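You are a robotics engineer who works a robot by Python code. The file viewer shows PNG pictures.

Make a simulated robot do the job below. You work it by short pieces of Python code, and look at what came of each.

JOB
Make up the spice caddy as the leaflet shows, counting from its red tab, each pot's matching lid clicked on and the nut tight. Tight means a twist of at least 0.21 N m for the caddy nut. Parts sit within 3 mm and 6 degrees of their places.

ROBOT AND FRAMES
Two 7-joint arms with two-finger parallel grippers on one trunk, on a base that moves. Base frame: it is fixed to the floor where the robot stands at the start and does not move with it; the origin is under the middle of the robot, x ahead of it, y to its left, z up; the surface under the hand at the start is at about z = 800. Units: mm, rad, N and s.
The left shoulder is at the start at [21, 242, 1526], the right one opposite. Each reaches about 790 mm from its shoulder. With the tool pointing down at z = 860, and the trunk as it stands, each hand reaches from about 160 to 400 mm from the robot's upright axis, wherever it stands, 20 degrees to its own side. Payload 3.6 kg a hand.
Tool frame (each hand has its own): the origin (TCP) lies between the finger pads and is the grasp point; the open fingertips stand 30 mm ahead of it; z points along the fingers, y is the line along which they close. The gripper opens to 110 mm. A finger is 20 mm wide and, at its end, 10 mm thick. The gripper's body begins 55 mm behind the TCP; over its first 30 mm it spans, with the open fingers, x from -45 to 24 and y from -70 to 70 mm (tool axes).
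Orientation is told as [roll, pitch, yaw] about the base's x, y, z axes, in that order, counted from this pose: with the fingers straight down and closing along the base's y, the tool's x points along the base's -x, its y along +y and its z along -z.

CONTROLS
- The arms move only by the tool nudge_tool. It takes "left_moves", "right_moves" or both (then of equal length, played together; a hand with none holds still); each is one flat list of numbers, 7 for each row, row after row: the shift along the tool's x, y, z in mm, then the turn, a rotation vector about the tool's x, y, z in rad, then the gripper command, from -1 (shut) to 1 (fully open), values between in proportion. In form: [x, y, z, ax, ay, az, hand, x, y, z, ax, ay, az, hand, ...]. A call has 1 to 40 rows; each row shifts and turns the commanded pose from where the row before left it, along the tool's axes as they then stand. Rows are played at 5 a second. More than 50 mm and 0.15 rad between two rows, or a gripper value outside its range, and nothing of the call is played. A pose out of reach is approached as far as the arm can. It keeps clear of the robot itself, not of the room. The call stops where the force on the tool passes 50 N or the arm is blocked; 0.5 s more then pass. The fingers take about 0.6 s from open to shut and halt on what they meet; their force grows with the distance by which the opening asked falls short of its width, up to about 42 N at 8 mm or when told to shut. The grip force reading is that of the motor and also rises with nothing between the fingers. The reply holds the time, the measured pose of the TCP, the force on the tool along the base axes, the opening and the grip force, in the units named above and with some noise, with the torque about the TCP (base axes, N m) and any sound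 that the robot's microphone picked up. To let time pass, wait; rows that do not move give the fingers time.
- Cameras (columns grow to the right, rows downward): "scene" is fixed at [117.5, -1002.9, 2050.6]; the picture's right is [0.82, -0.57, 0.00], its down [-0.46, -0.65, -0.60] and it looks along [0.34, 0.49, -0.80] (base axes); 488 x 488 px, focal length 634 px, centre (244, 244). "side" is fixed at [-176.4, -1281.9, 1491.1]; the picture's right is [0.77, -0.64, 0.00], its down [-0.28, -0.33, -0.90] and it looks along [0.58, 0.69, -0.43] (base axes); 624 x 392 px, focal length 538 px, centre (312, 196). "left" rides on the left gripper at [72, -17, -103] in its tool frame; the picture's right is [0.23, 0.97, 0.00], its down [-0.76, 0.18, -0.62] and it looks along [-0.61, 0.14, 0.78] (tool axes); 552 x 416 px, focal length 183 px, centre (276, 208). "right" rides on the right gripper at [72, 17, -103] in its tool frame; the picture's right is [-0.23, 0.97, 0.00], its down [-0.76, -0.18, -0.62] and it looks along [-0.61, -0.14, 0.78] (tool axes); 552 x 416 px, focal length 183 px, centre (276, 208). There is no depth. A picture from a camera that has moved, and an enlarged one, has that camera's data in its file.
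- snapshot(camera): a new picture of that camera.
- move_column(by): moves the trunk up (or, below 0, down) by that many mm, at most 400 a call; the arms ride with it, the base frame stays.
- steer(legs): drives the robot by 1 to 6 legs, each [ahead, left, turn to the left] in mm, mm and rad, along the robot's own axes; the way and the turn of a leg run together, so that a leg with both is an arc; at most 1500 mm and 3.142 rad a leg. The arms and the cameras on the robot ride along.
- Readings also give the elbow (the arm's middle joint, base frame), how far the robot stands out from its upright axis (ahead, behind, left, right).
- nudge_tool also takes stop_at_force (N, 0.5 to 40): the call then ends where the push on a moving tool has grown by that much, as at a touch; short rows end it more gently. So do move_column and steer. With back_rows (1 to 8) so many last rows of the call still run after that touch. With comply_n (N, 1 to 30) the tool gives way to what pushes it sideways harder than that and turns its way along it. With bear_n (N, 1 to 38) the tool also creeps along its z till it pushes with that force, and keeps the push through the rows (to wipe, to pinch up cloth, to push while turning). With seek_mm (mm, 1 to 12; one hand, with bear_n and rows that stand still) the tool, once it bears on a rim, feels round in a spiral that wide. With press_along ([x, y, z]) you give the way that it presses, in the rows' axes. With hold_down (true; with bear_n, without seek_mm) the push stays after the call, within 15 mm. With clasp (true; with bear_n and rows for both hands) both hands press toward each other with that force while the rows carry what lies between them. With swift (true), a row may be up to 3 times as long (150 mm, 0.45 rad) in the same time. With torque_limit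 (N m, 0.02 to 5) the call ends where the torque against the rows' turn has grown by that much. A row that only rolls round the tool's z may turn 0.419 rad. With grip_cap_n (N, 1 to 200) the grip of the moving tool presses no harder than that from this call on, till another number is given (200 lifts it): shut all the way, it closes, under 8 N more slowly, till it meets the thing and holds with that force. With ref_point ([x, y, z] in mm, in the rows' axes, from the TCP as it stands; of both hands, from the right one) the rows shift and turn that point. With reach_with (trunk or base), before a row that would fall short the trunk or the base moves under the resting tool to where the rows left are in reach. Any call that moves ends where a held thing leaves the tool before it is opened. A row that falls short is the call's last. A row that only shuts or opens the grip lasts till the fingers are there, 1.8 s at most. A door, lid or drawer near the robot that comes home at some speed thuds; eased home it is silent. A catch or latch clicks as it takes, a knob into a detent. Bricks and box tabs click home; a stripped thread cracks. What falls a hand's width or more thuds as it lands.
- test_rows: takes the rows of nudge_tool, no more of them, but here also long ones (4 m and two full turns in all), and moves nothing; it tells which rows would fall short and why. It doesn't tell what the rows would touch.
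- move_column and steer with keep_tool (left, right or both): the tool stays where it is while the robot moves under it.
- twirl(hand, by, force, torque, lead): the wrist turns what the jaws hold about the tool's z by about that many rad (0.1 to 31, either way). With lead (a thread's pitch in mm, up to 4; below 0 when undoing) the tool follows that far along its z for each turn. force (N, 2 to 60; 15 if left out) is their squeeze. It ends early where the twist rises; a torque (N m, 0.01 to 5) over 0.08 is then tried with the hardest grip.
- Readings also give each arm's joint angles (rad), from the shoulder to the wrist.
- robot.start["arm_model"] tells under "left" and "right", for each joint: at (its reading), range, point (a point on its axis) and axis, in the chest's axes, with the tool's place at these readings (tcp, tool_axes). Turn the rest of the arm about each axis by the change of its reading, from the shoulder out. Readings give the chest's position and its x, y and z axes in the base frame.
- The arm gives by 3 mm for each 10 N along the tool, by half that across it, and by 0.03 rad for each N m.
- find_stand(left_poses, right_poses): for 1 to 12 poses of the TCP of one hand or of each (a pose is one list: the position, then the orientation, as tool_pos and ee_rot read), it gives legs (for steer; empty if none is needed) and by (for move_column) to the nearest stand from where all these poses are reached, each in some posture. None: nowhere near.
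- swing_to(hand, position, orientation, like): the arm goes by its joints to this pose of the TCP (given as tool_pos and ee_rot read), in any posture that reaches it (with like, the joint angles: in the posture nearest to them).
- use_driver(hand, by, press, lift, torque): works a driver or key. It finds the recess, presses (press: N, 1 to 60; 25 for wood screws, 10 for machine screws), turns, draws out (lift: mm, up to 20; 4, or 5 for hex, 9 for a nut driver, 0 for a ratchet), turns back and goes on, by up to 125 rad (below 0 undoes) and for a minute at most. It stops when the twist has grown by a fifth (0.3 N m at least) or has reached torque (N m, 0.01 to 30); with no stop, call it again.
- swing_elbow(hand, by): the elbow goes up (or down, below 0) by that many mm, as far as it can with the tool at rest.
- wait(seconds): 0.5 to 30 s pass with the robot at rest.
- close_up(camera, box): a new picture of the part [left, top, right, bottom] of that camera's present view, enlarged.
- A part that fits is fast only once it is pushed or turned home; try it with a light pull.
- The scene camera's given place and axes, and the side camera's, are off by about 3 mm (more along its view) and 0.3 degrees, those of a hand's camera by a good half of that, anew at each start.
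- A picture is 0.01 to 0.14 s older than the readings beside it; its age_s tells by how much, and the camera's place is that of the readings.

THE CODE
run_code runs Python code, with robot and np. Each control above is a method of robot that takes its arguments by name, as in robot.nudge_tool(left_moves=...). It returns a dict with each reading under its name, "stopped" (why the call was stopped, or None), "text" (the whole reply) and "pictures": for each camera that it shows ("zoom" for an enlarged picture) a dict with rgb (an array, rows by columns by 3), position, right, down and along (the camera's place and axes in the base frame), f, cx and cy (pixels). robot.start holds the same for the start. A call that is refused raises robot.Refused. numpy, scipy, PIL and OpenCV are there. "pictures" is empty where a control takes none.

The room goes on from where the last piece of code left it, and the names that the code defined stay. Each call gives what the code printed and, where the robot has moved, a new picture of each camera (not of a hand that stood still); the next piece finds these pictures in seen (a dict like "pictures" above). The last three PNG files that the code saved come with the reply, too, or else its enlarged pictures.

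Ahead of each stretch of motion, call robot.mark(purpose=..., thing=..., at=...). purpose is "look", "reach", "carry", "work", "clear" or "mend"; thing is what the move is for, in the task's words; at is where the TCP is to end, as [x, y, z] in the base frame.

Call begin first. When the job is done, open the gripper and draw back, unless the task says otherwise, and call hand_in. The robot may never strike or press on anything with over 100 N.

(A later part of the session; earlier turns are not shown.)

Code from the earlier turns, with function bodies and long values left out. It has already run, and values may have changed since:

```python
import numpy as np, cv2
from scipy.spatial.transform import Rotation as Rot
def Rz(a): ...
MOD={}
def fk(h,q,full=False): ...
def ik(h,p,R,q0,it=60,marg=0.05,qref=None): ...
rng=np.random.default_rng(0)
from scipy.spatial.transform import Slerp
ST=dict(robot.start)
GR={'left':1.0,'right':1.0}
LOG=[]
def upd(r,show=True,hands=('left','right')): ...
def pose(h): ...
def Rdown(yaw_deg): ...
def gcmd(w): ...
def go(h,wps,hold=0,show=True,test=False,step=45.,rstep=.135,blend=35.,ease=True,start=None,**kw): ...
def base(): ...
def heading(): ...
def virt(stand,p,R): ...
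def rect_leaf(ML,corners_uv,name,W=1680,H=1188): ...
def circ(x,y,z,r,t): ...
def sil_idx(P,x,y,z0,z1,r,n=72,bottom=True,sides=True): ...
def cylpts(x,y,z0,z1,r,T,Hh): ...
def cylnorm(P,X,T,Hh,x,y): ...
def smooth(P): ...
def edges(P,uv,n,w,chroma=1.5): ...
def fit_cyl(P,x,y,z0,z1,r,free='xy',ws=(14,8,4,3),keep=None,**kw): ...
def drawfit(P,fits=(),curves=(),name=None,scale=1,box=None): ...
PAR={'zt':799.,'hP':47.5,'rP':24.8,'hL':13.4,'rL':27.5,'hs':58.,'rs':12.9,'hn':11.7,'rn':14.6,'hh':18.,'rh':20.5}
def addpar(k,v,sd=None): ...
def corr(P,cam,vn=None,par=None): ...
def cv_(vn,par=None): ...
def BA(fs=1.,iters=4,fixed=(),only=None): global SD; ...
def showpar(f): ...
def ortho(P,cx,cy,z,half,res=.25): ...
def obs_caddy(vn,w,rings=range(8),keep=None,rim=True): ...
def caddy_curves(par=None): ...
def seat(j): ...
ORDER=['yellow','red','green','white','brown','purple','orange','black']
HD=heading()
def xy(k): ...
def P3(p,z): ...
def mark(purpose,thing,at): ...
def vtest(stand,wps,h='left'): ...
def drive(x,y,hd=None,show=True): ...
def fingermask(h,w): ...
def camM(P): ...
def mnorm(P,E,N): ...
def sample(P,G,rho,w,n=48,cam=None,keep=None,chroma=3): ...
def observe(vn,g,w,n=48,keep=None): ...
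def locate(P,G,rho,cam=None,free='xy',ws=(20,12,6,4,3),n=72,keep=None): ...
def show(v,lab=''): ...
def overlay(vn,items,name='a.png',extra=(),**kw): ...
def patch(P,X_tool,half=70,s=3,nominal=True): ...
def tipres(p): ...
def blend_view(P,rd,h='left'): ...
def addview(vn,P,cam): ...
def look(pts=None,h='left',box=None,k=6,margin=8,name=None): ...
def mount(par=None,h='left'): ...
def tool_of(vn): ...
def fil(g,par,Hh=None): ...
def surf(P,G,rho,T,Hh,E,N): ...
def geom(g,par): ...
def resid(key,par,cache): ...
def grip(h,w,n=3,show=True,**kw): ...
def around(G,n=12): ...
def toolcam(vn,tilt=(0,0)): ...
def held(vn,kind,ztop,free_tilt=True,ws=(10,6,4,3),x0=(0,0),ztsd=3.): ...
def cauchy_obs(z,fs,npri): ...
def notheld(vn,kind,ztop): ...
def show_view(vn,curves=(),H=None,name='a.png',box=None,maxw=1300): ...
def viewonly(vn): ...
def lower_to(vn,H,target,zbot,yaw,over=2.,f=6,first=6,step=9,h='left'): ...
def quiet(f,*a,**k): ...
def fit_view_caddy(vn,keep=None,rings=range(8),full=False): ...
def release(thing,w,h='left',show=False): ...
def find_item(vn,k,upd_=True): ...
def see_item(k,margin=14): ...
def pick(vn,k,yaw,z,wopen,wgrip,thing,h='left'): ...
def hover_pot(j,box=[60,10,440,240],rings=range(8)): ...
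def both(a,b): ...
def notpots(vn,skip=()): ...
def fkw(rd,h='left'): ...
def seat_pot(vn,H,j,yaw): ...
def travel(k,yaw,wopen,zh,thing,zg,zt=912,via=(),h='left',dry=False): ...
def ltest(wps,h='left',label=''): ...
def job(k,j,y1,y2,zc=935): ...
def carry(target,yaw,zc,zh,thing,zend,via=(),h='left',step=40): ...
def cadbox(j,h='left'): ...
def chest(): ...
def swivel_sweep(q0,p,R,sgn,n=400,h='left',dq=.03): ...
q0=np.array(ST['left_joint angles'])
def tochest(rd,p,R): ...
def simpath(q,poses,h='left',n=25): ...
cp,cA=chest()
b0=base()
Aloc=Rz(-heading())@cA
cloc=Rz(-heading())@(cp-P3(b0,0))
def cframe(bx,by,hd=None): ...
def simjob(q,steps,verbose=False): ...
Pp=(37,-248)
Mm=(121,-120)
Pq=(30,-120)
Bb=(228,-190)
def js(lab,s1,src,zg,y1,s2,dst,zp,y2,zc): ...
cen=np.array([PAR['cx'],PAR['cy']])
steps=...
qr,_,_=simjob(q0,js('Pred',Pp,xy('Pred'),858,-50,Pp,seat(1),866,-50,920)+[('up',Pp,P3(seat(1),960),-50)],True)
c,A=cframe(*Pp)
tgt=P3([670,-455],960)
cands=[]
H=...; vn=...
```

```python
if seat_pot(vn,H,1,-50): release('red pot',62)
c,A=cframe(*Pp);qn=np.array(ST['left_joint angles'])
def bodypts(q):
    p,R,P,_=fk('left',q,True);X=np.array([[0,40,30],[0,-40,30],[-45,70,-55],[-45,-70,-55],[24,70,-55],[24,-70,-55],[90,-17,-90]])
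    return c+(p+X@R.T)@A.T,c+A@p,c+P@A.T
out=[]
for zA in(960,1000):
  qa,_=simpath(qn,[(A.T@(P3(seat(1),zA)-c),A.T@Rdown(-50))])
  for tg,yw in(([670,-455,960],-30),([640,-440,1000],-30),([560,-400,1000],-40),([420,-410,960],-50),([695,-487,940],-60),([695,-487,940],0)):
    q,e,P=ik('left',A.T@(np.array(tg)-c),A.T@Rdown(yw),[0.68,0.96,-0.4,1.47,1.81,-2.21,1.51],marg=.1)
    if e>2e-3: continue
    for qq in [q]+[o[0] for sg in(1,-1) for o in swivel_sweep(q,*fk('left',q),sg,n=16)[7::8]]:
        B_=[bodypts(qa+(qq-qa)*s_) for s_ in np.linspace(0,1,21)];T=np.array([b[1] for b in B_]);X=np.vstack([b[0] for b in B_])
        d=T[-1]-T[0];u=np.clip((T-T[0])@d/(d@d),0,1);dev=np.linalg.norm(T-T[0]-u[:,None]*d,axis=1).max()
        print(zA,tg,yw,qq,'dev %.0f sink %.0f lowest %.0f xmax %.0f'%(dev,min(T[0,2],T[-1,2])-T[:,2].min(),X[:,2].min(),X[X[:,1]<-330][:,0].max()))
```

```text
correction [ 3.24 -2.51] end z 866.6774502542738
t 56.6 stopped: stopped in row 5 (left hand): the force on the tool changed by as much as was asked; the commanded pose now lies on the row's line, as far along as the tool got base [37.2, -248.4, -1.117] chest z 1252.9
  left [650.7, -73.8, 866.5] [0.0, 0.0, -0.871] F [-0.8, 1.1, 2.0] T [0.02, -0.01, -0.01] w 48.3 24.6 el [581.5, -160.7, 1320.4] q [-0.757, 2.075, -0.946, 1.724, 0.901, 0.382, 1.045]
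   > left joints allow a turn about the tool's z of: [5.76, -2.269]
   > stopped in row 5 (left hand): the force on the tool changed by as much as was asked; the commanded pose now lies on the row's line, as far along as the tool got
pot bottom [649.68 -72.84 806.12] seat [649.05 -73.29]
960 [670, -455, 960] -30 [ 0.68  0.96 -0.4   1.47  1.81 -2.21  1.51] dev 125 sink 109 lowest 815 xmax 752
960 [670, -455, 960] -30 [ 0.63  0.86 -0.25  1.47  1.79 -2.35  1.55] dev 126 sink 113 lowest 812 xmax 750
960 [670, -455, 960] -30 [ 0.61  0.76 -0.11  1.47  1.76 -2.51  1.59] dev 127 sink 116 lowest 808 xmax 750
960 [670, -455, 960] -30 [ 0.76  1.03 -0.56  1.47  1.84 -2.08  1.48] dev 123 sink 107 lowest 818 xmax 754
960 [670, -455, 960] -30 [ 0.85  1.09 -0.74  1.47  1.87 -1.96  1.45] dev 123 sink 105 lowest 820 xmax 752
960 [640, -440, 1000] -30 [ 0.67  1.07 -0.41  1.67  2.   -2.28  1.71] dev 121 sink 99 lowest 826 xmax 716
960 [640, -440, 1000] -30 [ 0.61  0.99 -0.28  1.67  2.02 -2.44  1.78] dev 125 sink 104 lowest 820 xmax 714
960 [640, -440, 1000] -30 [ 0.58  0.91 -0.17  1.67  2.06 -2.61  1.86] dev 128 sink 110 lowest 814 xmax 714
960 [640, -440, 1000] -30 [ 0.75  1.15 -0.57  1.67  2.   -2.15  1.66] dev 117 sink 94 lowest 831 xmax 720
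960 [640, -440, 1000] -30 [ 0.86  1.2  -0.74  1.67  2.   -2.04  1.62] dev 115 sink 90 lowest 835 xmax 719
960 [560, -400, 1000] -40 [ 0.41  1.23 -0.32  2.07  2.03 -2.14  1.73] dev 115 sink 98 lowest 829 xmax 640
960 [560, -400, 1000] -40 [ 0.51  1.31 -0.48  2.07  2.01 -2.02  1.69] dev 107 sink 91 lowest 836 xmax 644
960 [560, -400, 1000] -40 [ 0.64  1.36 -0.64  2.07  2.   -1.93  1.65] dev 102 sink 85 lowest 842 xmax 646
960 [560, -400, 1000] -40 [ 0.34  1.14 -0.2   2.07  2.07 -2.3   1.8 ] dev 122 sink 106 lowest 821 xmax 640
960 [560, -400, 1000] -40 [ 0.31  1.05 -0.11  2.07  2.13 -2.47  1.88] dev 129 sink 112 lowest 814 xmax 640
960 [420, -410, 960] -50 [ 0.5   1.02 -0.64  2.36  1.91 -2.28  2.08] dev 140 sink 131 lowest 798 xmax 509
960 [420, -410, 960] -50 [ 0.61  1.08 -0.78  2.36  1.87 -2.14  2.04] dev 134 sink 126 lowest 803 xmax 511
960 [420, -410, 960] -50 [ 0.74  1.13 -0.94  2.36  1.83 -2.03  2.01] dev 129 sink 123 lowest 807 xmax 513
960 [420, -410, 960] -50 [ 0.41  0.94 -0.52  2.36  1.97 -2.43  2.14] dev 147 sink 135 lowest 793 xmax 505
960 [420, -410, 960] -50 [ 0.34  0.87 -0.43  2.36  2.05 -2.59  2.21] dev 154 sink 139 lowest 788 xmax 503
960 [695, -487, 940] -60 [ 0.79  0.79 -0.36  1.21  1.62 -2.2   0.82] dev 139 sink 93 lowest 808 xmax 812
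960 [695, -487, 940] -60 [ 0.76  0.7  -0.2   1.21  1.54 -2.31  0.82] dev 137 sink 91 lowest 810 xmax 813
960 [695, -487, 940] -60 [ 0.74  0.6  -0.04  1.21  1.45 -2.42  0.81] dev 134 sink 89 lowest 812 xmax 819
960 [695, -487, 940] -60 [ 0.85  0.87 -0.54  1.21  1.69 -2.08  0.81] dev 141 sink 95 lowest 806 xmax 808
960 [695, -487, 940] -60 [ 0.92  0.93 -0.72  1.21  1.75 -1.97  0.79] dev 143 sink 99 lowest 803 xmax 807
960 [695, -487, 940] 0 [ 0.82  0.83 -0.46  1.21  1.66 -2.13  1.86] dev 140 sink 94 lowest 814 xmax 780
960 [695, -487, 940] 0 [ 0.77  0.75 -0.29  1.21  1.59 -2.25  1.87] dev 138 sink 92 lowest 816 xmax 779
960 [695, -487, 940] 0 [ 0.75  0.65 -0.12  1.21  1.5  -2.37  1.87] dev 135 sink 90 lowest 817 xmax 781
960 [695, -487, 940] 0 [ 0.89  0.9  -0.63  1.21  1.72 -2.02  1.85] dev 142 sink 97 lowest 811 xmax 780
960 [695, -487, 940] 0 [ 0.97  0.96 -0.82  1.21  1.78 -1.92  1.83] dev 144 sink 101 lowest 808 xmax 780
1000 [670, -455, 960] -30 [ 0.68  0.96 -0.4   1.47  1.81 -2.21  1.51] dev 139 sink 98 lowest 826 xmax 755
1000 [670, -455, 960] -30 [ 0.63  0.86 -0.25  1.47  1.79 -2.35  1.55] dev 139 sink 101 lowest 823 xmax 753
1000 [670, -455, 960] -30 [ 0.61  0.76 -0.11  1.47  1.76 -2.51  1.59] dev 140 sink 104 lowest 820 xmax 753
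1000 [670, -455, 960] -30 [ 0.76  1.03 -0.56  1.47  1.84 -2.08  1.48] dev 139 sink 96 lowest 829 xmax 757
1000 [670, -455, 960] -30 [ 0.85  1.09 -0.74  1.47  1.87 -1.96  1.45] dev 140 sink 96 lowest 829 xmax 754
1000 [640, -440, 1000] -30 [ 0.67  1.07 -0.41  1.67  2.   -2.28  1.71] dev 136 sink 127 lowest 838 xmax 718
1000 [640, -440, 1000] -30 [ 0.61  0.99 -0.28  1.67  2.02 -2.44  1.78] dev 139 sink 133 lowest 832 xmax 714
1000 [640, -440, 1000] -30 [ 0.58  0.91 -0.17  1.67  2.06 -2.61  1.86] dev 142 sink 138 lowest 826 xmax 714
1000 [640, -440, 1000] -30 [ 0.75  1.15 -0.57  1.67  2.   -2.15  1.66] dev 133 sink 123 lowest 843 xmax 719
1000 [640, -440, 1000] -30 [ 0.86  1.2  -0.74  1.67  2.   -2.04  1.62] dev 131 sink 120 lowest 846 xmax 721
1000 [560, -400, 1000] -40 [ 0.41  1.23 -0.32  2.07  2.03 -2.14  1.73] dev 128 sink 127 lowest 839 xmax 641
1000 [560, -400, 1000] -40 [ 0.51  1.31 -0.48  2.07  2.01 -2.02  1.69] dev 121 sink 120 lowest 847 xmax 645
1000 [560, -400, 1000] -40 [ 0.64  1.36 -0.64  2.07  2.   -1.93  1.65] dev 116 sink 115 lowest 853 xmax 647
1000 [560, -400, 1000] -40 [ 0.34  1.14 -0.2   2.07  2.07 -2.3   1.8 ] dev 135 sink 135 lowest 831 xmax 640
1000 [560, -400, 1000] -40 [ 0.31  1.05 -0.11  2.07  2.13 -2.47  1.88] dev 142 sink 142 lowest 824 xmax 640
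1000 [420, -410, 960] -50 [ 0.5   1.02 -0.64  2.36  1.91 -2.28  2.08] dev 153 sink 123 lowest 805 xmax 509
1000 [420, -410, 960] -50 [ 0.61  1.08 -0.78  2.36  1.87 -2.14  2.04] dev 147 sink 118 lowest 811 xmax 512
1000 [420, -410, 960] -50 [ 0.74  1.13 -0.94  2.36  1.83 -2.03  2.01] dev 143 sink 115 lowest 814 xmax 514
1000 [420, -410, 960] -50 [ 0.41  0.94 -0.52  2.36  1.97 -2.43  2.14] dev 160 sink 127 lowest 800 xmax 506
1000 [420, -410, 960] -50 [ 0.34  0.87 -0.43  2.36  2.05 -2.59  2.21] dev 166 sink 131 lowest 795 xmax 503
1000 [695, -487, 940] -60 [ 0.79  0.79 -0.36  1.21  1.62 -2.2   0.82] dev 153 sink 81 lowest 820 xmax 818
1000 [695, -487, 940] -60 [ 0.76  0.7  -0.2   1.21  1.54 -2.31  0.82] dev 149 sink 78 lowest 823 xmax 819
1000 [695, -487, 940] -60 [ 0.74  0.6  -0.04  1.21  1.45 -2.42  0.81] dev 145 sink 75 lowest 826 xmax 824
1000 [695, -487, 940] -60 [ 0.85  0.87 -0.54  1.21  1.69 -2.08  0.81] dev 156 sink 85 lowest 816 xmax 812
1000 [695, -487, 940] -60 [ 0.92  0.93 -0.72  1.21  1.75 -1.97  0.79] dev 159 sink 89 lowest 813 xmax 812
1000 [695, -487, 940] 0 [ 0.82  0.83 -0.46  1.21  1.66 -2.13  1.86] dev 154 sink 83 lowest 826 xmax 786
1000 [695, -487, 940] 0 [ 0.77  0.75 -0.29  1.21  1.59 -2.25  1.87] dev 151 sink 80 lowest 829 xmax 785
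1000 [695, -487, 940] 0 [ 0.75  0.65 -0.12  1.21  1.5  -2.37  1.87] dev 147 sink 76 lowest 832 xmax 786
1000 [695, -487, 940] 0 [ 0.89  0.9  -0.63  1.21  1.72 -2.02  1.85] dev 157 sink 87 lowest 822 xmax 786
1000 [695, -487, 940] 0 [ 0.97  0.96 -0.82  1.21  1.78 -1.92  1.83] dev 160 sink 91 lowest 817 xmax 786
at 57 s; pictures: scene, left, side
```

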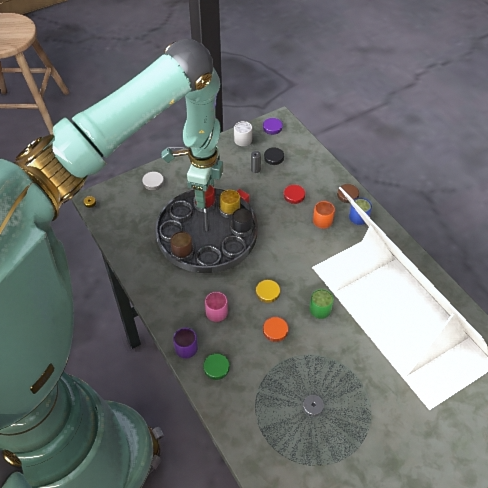

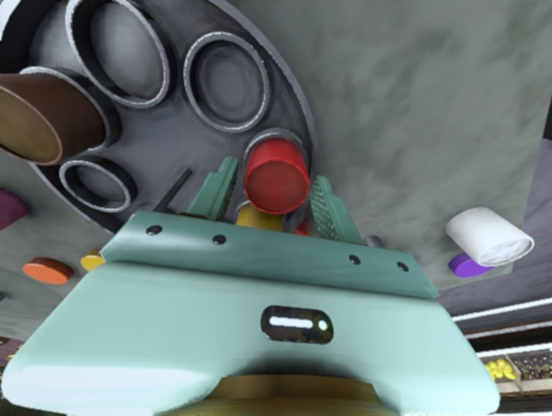

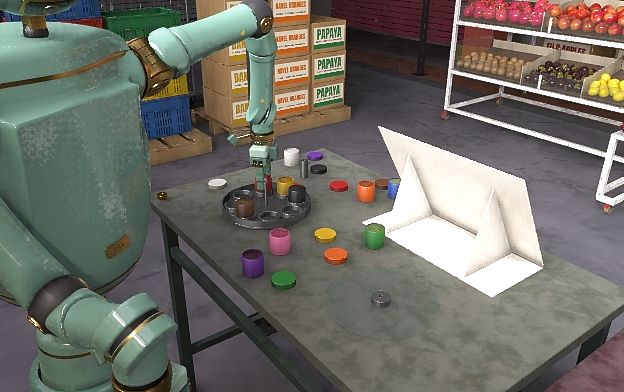

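```python
out=[]
for i in range(260):
    pa=np.array([rng.uniform(640,740),rng.uniform(-260,-70),rng.uniform(940,1060)]);ya=rng.uniform(-60,-30)
    qa,e=simpath(qn,[(A.T@(P3(seat(1),915)-c),A.T@Rdown(-50)),(A.T@(pa-c),A.T@Rdown(ya))],n=8)
    if e>2e-3 or qa[0]<-1.05 or qa[1]>2.45: continue
    for j in range(6):
        tg=np.array([rng.uniform(540,660),rng.uniform(-450,-330),rng.uniform(940,1020)]);yw=rng.uniform(-50,-20)
        qq,e,P=ik('left',A.T@(tg-c),A.T@Rdown(yw),np.array([0.68,1.1,-0.5,1.6,1.9,-2.1,1.6])+rng.uniform(-1,1)*np.array([.15,.15,-.3,0,0,.25,0]),marg=.1)
        if e>2e-3 or qq[1]>1.4: continue
        B_=[bodypts(qa+(qq-qa)*s_) for s_ in np.linspace(0,1,13)];T=np.array([b[1] for b in B_]);X=np.vstack([b[0] for b in B_])
        out.append((min(T[0,2],T[-1,2])-T[:,2].min(),X[:,2].min(),X[X[:,1]<-330][:,0].max(),pa,ya,tg,yw,qa,qq))
out.sort(key=lambda o:o[0])
for o in out[:12]: print('sink %.0f lowest %.0f xmax %.0f'%o[:3],o[3].round(),round(o[4]),o[5].round(),round(o[6]),o[7],o[8])
```

```text
sink 47 lowest 869 xmax 693 [ 645. -124.  952.] -60 [ 655. -371.  990.] -22 [-0.63  2.39 -1.06  1.94  0.84  0.48  0.99] [ 0.39  1.38 -0.37  1.77  1.98 -1.87  1.6 ]
sink 52 lowest 855 xmax 733 [ 684. -137.  942.] -34 [ 653. -390.  988.] -41 [-0.87  2.43 -0.99  1.77  0.88  0.69  1.43] [ 0.47  1.27 -0.37  1.74  1.97 -2.01  1.33]
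sink 57 lowest 859 xmax 721 [ 645. -124.  952.] -60 [ 646. -432. 1008.] -25 [-0.63  2.39 -1.06  1.94  0.84  0.48  0.99] [ 0.76  1.18 -0.57  1.68  2.02 -2.15  1.73]
sink 59 lowest 850 xmax 702 [689. -93. 943.] -47 [ 614. -395. 1011.] -44 [-0.79  2.32 -1.07  1.71  0.78  0.69  1.19] [ 0.66  1.38 -0.61  1.9   2.04 -1.94  1.42]
sink 60 lowest 856 xmax 692 [ 645. -124.  952.] -60 [ 611. -397.  997.] -37 [-0.63  2.39 -1.06  1.94  0.84  0.48  0.99] [ 0.45  1.28 -0.37  1.9   2.   -2.05  1.57]
sink 64 lowest 867 xmax 728 [ 643. -109.  966.] -51 [ 658. -386.  978.] -25 [-0.63  2.42 -1.13  1.95  0.86  0.55  1.06] [ 0.68  1.38 -0.71  1.72  1.95 -1.79  1.52]
sink 66 lowest 841 xmax 706 [ 642. -126.  942.] -48 [ 625. -408.  956.] -35 [-0.68  2.38 -1.03  1.94  0.93  0.48  1.12] [ 0.51  1.22 -0.5   1.78  1.87 -1.93  1.49]
sink 67 lowest 841 xmax 612 [ 642. -126.  942.] -48 [ 621. -339. 1018.] -45 [-0.68  2.38 -1.03  1.94  0.93  0.48  1.12] [-0.14  1.27  0.31  1.99  2.09 -2.17  1.39]
sink 67 lowest 850 xmax 675 [ 645. -124.  952.] -60 [ 595. -411.  984.] -31 [-0.63  2.39 -1.06  1.94  0.84  0.48  0.99] [ 0.55  1.25 -0.5   1.91  1.96 -2.01  1.71]
sink 68 lowest 841 xmax 700 [ 642. -126.  942.] -48 [ 619. -441.  971.] -31 [-0.68  2.38 -1.03  1.94  0.93  0.48  1.12] [ 0.84  1.21 -0.82  1.73  1.92 -1.91  1.6 ]
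sink 68 lowest 839 xmax 689 [ 712. -104.  941.] -41 [ 610. -389.  993.] -34 [-0.89  2.33 -1.02  1.61  0.77  0.77  1.35] [ 0.44  1.34 -0.41  1.91  1.98 -1.95  1.58]
sink 70 lowest 847 xmax 726 [ 655. -107.  951.] -36 [ 646. -441. 1017.] -36 [-0.74  2.39 -1.09  1.89  0.93  0.61  1.27] [ 0.83  1.17 -0.62  1.66  2.05 -2.17  1.57]
at 57 s; pictures: none, as the robot has not moved
```

```python
p,Rp=pose('left');mark('reach','green pot',P3(xy('Pgreen'),858))
W=[(P3(p,915),Rp,GR['left']),(P3(p+[0,10,0],995),Rp,gcmd(70))]
r=go('left',W,test=True)
assert 'every row' in r['text']
go('left',W)
tg=np.array([620,-420,995.]);c,A=chest()
ql,e,P=ik('left',A.T@(tg-c),A.T@Rdown(-30),[0.65,1.1,-0.42,1.72,2.0,-2.2,1.7],marg=.1);print(ql,e)
try:
    r=upd(robot.swing_to(hand='left',position=[float(x) for x in tg],orientation=[0.,0.,float(np.radians(-30))],like=[float(x) for x in ql]),hands=('left',))
except robot.Refused as ex: print('refused',ex)
```

```text
5 rows: every row is in reach
t 58.9 stopped: None base [37.2, -248.4, -1.117] chest z 1252.9
  left [650.0, -64.4, 993.8] [0.004, -0.004, -0.88] F [-0.5, -0.2, 0.3] T [-0.01, 0.02, 0.0] w 70.4 0.2 el [545.7, -210.9, 1415.0] q [-0.564, 2.402, -1.309, 1.902, 0.77, 0.688, 0.991]
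   > left joints allow a turn about the tool's z of: [5.585, -2.443]
[ 0.56  1.17 -0.4   1.81  2.   -2.16  1.72] 4.980009491462387e-05
t 62.9 stopped: None base [37.2, -248.4, -1.117] chest z 1252.8
  left [619.5, -420.0, 994.7] [0.0, 0.001, -0.522] F [0.4, 0.2, 0.1] T [0.0, 0.0, -0.02] w 70.4 0.0 el [571.4, -137.8, 1154.3] q [0.592, 1.21, -0.464, 1.81, 1.995, -2.103, 1.698]
at 63 s; pictures: scene, left, side
```

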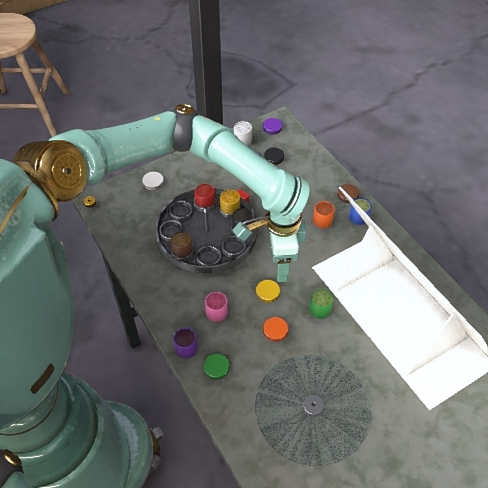

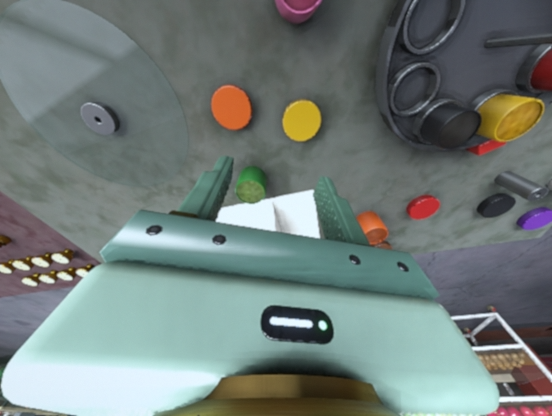

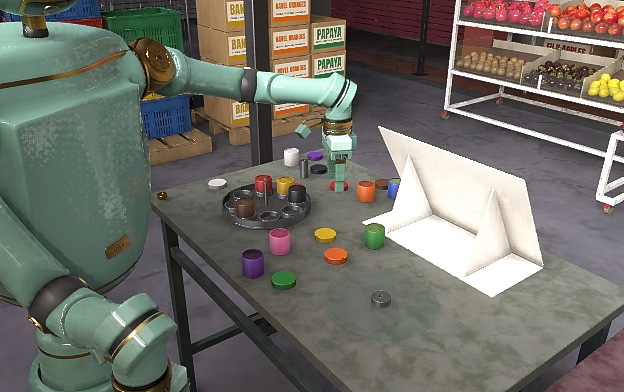

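```python
k='Pgreen';c=xy(k);R=Rdown(-8)
W=[(P3(c,925),R,gcmd(70)),(P3(c,898),R,gcmd(70))]
r=go('left',W,test=True);assert 'every row' in r['text']
go('left',W,blend=18,step=35)
vn,ok=see_item(k)
ltest([(P3(c,858),-8),(P3(c,925),-8),(P3([560,-330],935),-8),(P3(seat(2),935),-8),(P3(seat(2),866),-8),(P3(seat(2),930),-8)]+job('Ppurple',5,-50,-50,920))
```

```text
5 rows: every row is in reach
t 64.7 stopped: None base [37.2, -248.4, -1.117] chest z 1252.8
  left [696.8, -487.0, 899.0] [0.002, -0.002, -0.141] F [-0.9, -0.2, 0.1] T [-0.02, -0.01, 0.03] w 70.4 0.1 el [546.7, -238.6, 1099.2] q [0.801, 0.833, -0.541, 1.136, 1.588, -1.948, 1.611]
   > left joints allow a turn about the tool's z of: [4.538, -1.396]
Pgreen model [ 695.3  -487.54] 696.32 -487.12 z 797.94..848.62 r 24.89 rms 0.32 inl 0.93 n 96
  tool [ 695.95 -486.99  898.86] part [ 695.41 -487.32] in tool [ 0.51 -0.52 49.95] zt 798.22
 every row is in reach
at 65 s; pictures: scene, left, side, a.png
```

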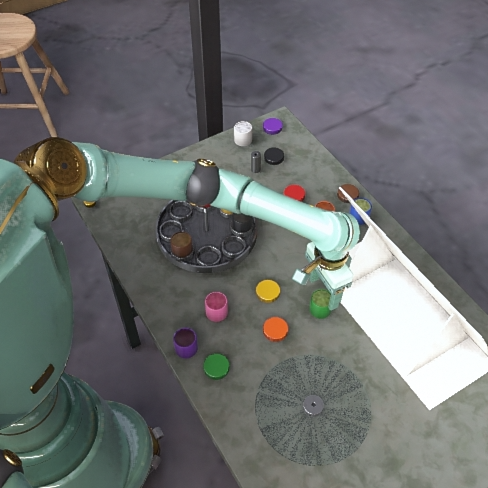

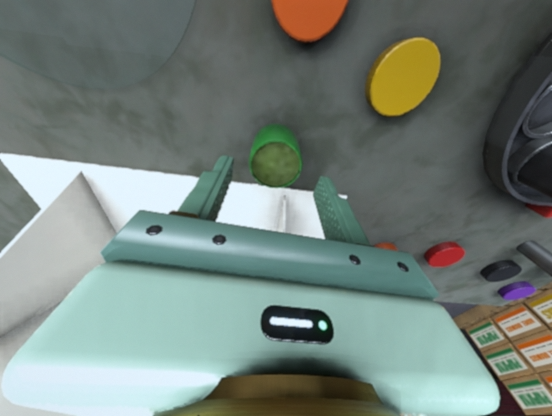

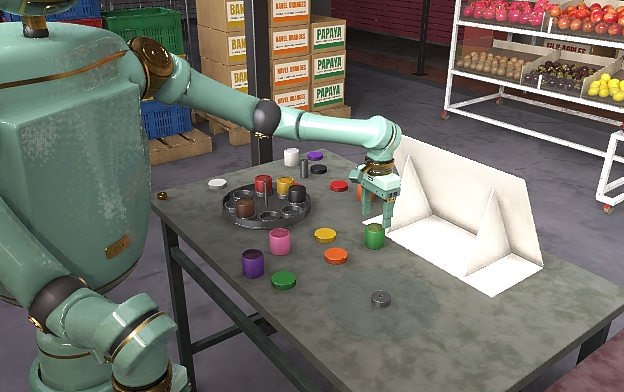

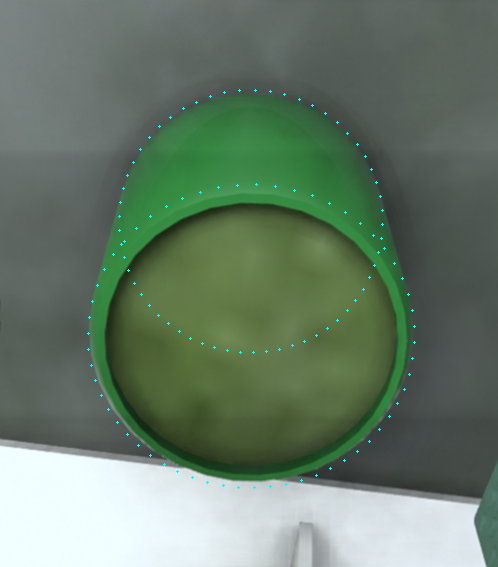

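```python
def carry2(W,thing,at,h='left',step=40,blend=28):
    r=go(h,W,test=True,step=step,blend=blend)
    if 'every row' not in r['text']: return False
    mark('carry',thing,at);r=go(h,W,step=step,blend=blend);return r['stopped'] is None
r=pick(vn,'Pgreen',-8,857,66,43,'green pot')
assert 46<ST['left_grip_width']<51
p,R=pose('left');s=seat(2);R=Rdown(-8)
if carry2([(P3(p,905),R,None),(P3([625,-230],968),R,None),(P3(s,968),R,None),(P3(s,893),R,None)],'green pot',P3(s,866)): vn,H=hover_pot(2,cadbox(2))
```

```text
t 67.4 stopped: None base [37.2, -248.4, -1.117] chest z 1252.8
  left [696.4, -487.9, 856.7] [0.003, 0.0, -0.141] F [-0.7, -0.4, 0.8] T [-0.01, 0.02, -0.04] w 48.5 24.8 el [537.0, -249.1, 1089.1] q [0.78, 0.771, -0.55, 1.018, 1.484, -1.815, 1.496]
   > left joints allow a turn about the tool's z of: [4.363, -1.571]
16 rows: every row is in reach
t 71.0 stopped: None base [37.2, -248.4, -1.117] chest z 1250.0
  left [579.3, -63.6, 893.4] [-0.008, 0.0, -0.139] F [1.0, 0.2, -0.6] T [0.01, -0.03, 0.0] w 48.5 25.3 el [524.8, -29.0, 1361.9] q [0.386, 2.059, -1.672, 2.03, 1.745, -0.229, 0.866]
   > left joints allow a turn about the tool's z of: [4.014, -3.142]
held P top [0.61 0.02 6.98] bottom [ 0.63 -0.13 57.67] tilt deg [-0.17  0.02] rms 0.34 inl 0.95 n 128
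w13 caddy fit n 234 med 0.16 view corr [ 0.16 -0.27  0.77  0.32  0.66  0.31]
[579.11 -63.59 891.73] pot bottom [578.38 -64.   834.06] seat [582.19 -64.59]
at 71 s; pictures: scene, left, side, a.png
```

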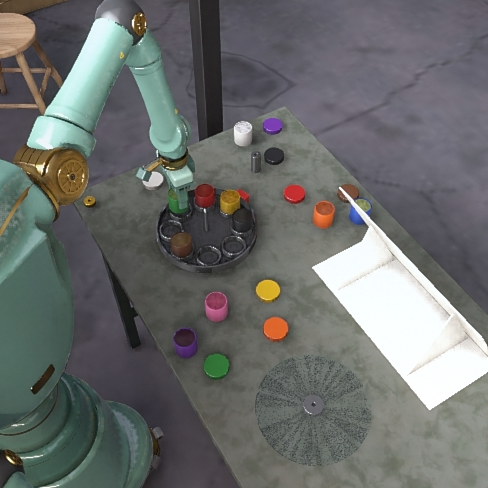

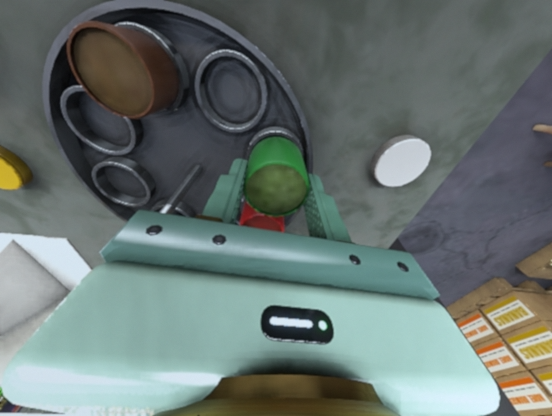

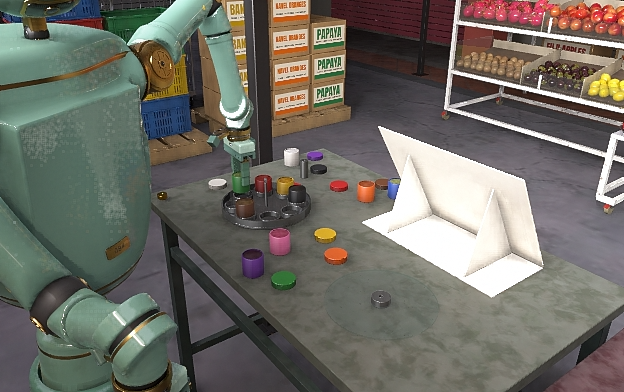

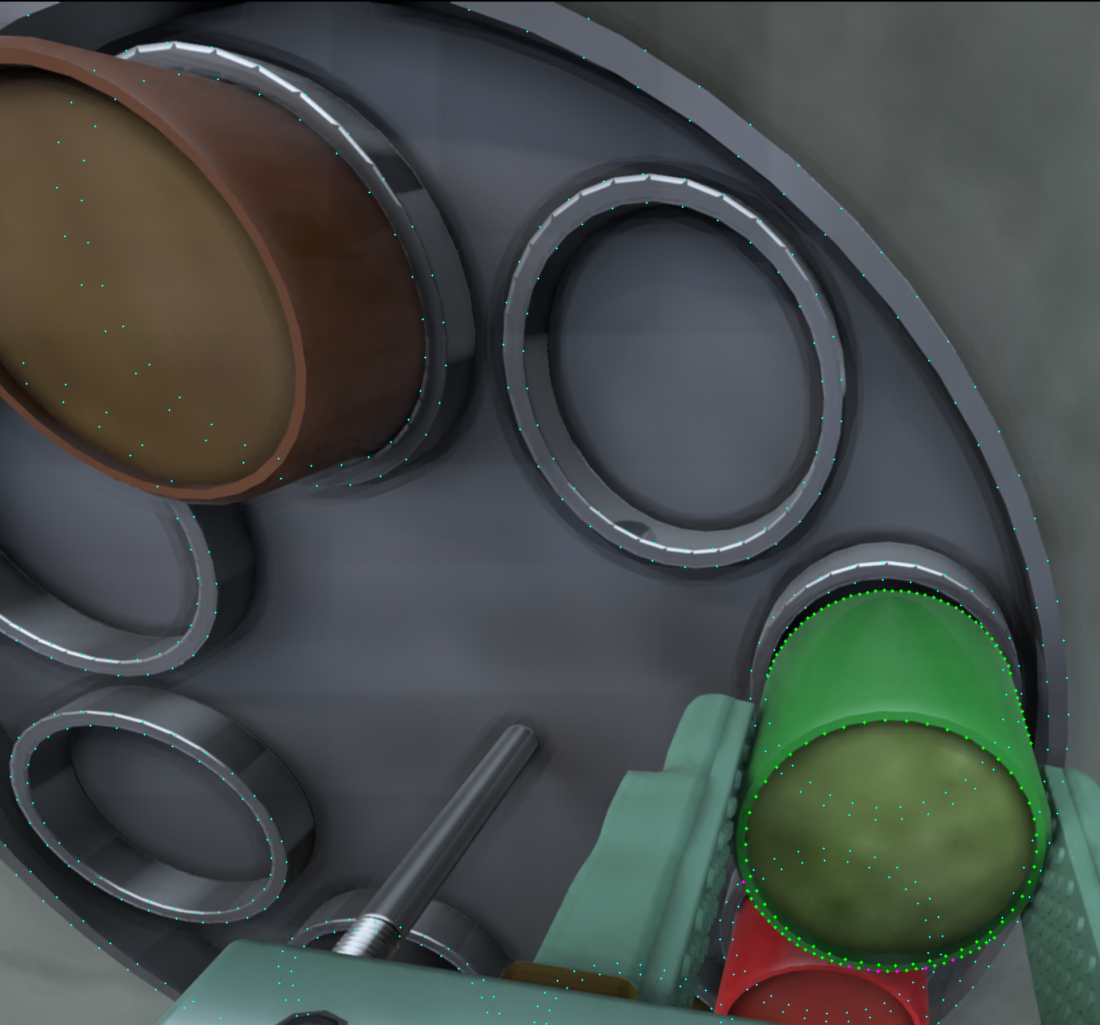

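```python
def lower_to(vn,H,target,zbot,yaw,over=2.,f=6,first=6,step=9,h='left',gain=.85,**kw):
    p0,R0_=tool_of(vn);R=Rdown(yaw);o=R@H['bot'];c=np.array(target)-o[:2];z=zbot-o[2]
    c=c-(1-gain)*(np.array(target)-p0[:2])
    print('correction',c-p0[:2],'end z',z)
    return go(h,[(P3(c,p0[2]-first),R,None),(P3(c,z-over),R,None)],start=(p0,R0_),step=step,blend=3,stop_at_force=f,**kw)
if seat_pot(vn,H,2,-8):
    release('green pot',60)
    vn,ok=travel('Ppurple',-45,70,898,'purple pot',858,zt=912,via=[[535,-130,912],[500,-290,912]])
```

```text
correction [ 3.25 -0.8 ] end z 863.9692309236399
t 73.0 stopped: stopped in row 5 (left hand): the force on the tool changed by as much as was asked; the commanded pose now lies on the row's line, as far along as the tool got base [37.2, -248.4, -1.117] chest z 1250.0
  left [583.2, -65.4, 864.1] [0.004, -0.004, -0.136] F [-0.6, 0.2, 2.5] T [0.06, 0.04, -0.02] w 48.5 25.0 el [539.2, -36.1, 1340.0] q [0.326, 1.965, -1.644, 1.965, 1.562, -0.188, 1.051]
   > left joints allow a turn about the tool's z of: [4.014, -3.142]
   > stopped in row 5 (left hand): the force on the tool changed by as much as was asked; the commanded pose now lies on the row's line, as far along as the tool got
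pot bottom [582.82 -65.25 806.43] seat [582.19 -64.59]
12 rows: every row is in reach
t 76.5 stopped: None base [37.2, -248.4, -1.117] chest z 1251.5
  left [389.5, -398.3, 901.0] [0.0, 0.006, -0.789] F [0.2, 0.3, -0.6] T [-0.02, 0.0, -0.01] w 69.1 0.1 el [555.9, -162.9, 1108.2] q [0.613, 1.073, -1.051, 2.354, 1.56, -1.908, 2.091]
   > left joints allow a turn about the tool's z of: [5.061, -0.873]
Ppurple model [ 391.12 -396.58] 390.99 -397.61 z 798.19..848.88 r 24.89 rms 0.79 inl 0.72 n 96
  tool [ 389.82 -397.24  899.6 ] part [ 391.09 -396.74] in tool [-0.8   1.25 50.75] zt 798.16
at 77 s; pictures: scene, left, side, a.png
```

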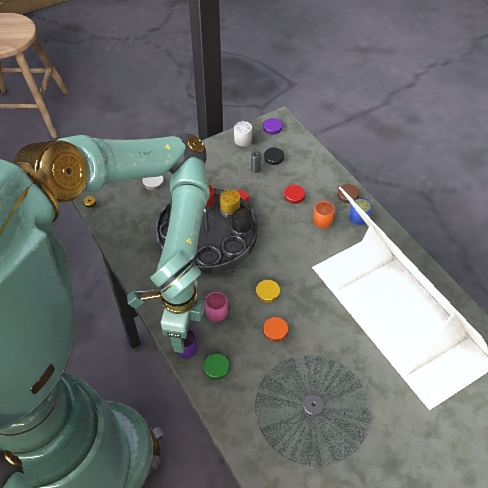

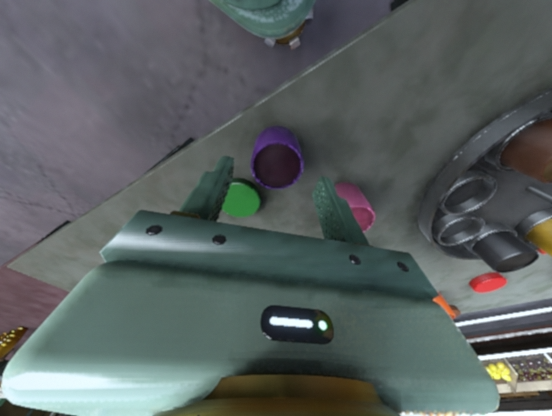

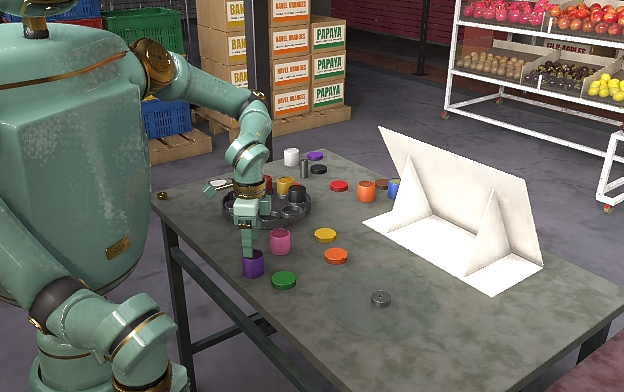

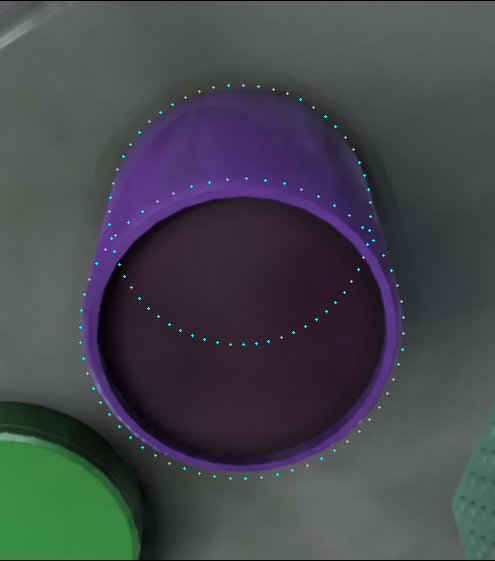

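```python
r=pick(vn,'Ppurple',-45,857,66,43,'purple pot')
assert 46<ST['left_grip_width']<51
p,R=pose('left');s=seat(5);R=Rdown(-45)
if carry2([(P3(p,922),R,None),(P3(s,922),R,None),(P3(s,893),R,None)],'purple pot',P3(s,866),step=36,blend=22): vn,H=hover_pot(5,cadbox(5))
```

```text
t 79.2 stopped: None base [37.2, -248.4, -1.117] chest z 1251.6
  left [392.8, -396.8, 858.2] [-0.004, -0.002, -0.79] F [-0.6, 0.5, 5.4] T [0.04, 0.05, -0.01] w 48.2 25.4 el [547.2, -153.5, 1093.4] q [0.52, 1.044, -1.065, 2.262, 1.398, -1.789, 1.986]
   > left joints allow a turn about the tool's z of: [5.061, -1.047]
11 rows: every row is in reach
t 81.8 stopped: None base [37.2, -248.4, -1.117] chest z 1251.5
  left [559.2, -226.1, 893.2] [0.003, -0.001, -0.783] F [0.1, -0.4, -0.4] T [0.01, 0.02, 0.0] w 48.2 25.0 el [551.9, -49.5, 1312.1] q [0.37, 1.857, -1.189, 2.192, 1.421, -0.801, 1.121]
   > left joints allow a turn about the tool's z of: [6.283, -1.92]
held P top [0.95 0.11 9.34] bottom [ 1.1   0.25 60.03] tilt deg [0.16 0.17] rms 0.40 inl 0.95 n 131
w15 caddy fit n 163 med 0.18 view corr [-0.16 -0.83 -0.07  0.49  0.06 -0.19]
[ 558.81 -225.75  892.74] pot bottom [ 558.41 -224.73  832.71] seat [ 561.47 -226.  ]
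at 82 s; pictures: scene, left, side, a.png
```

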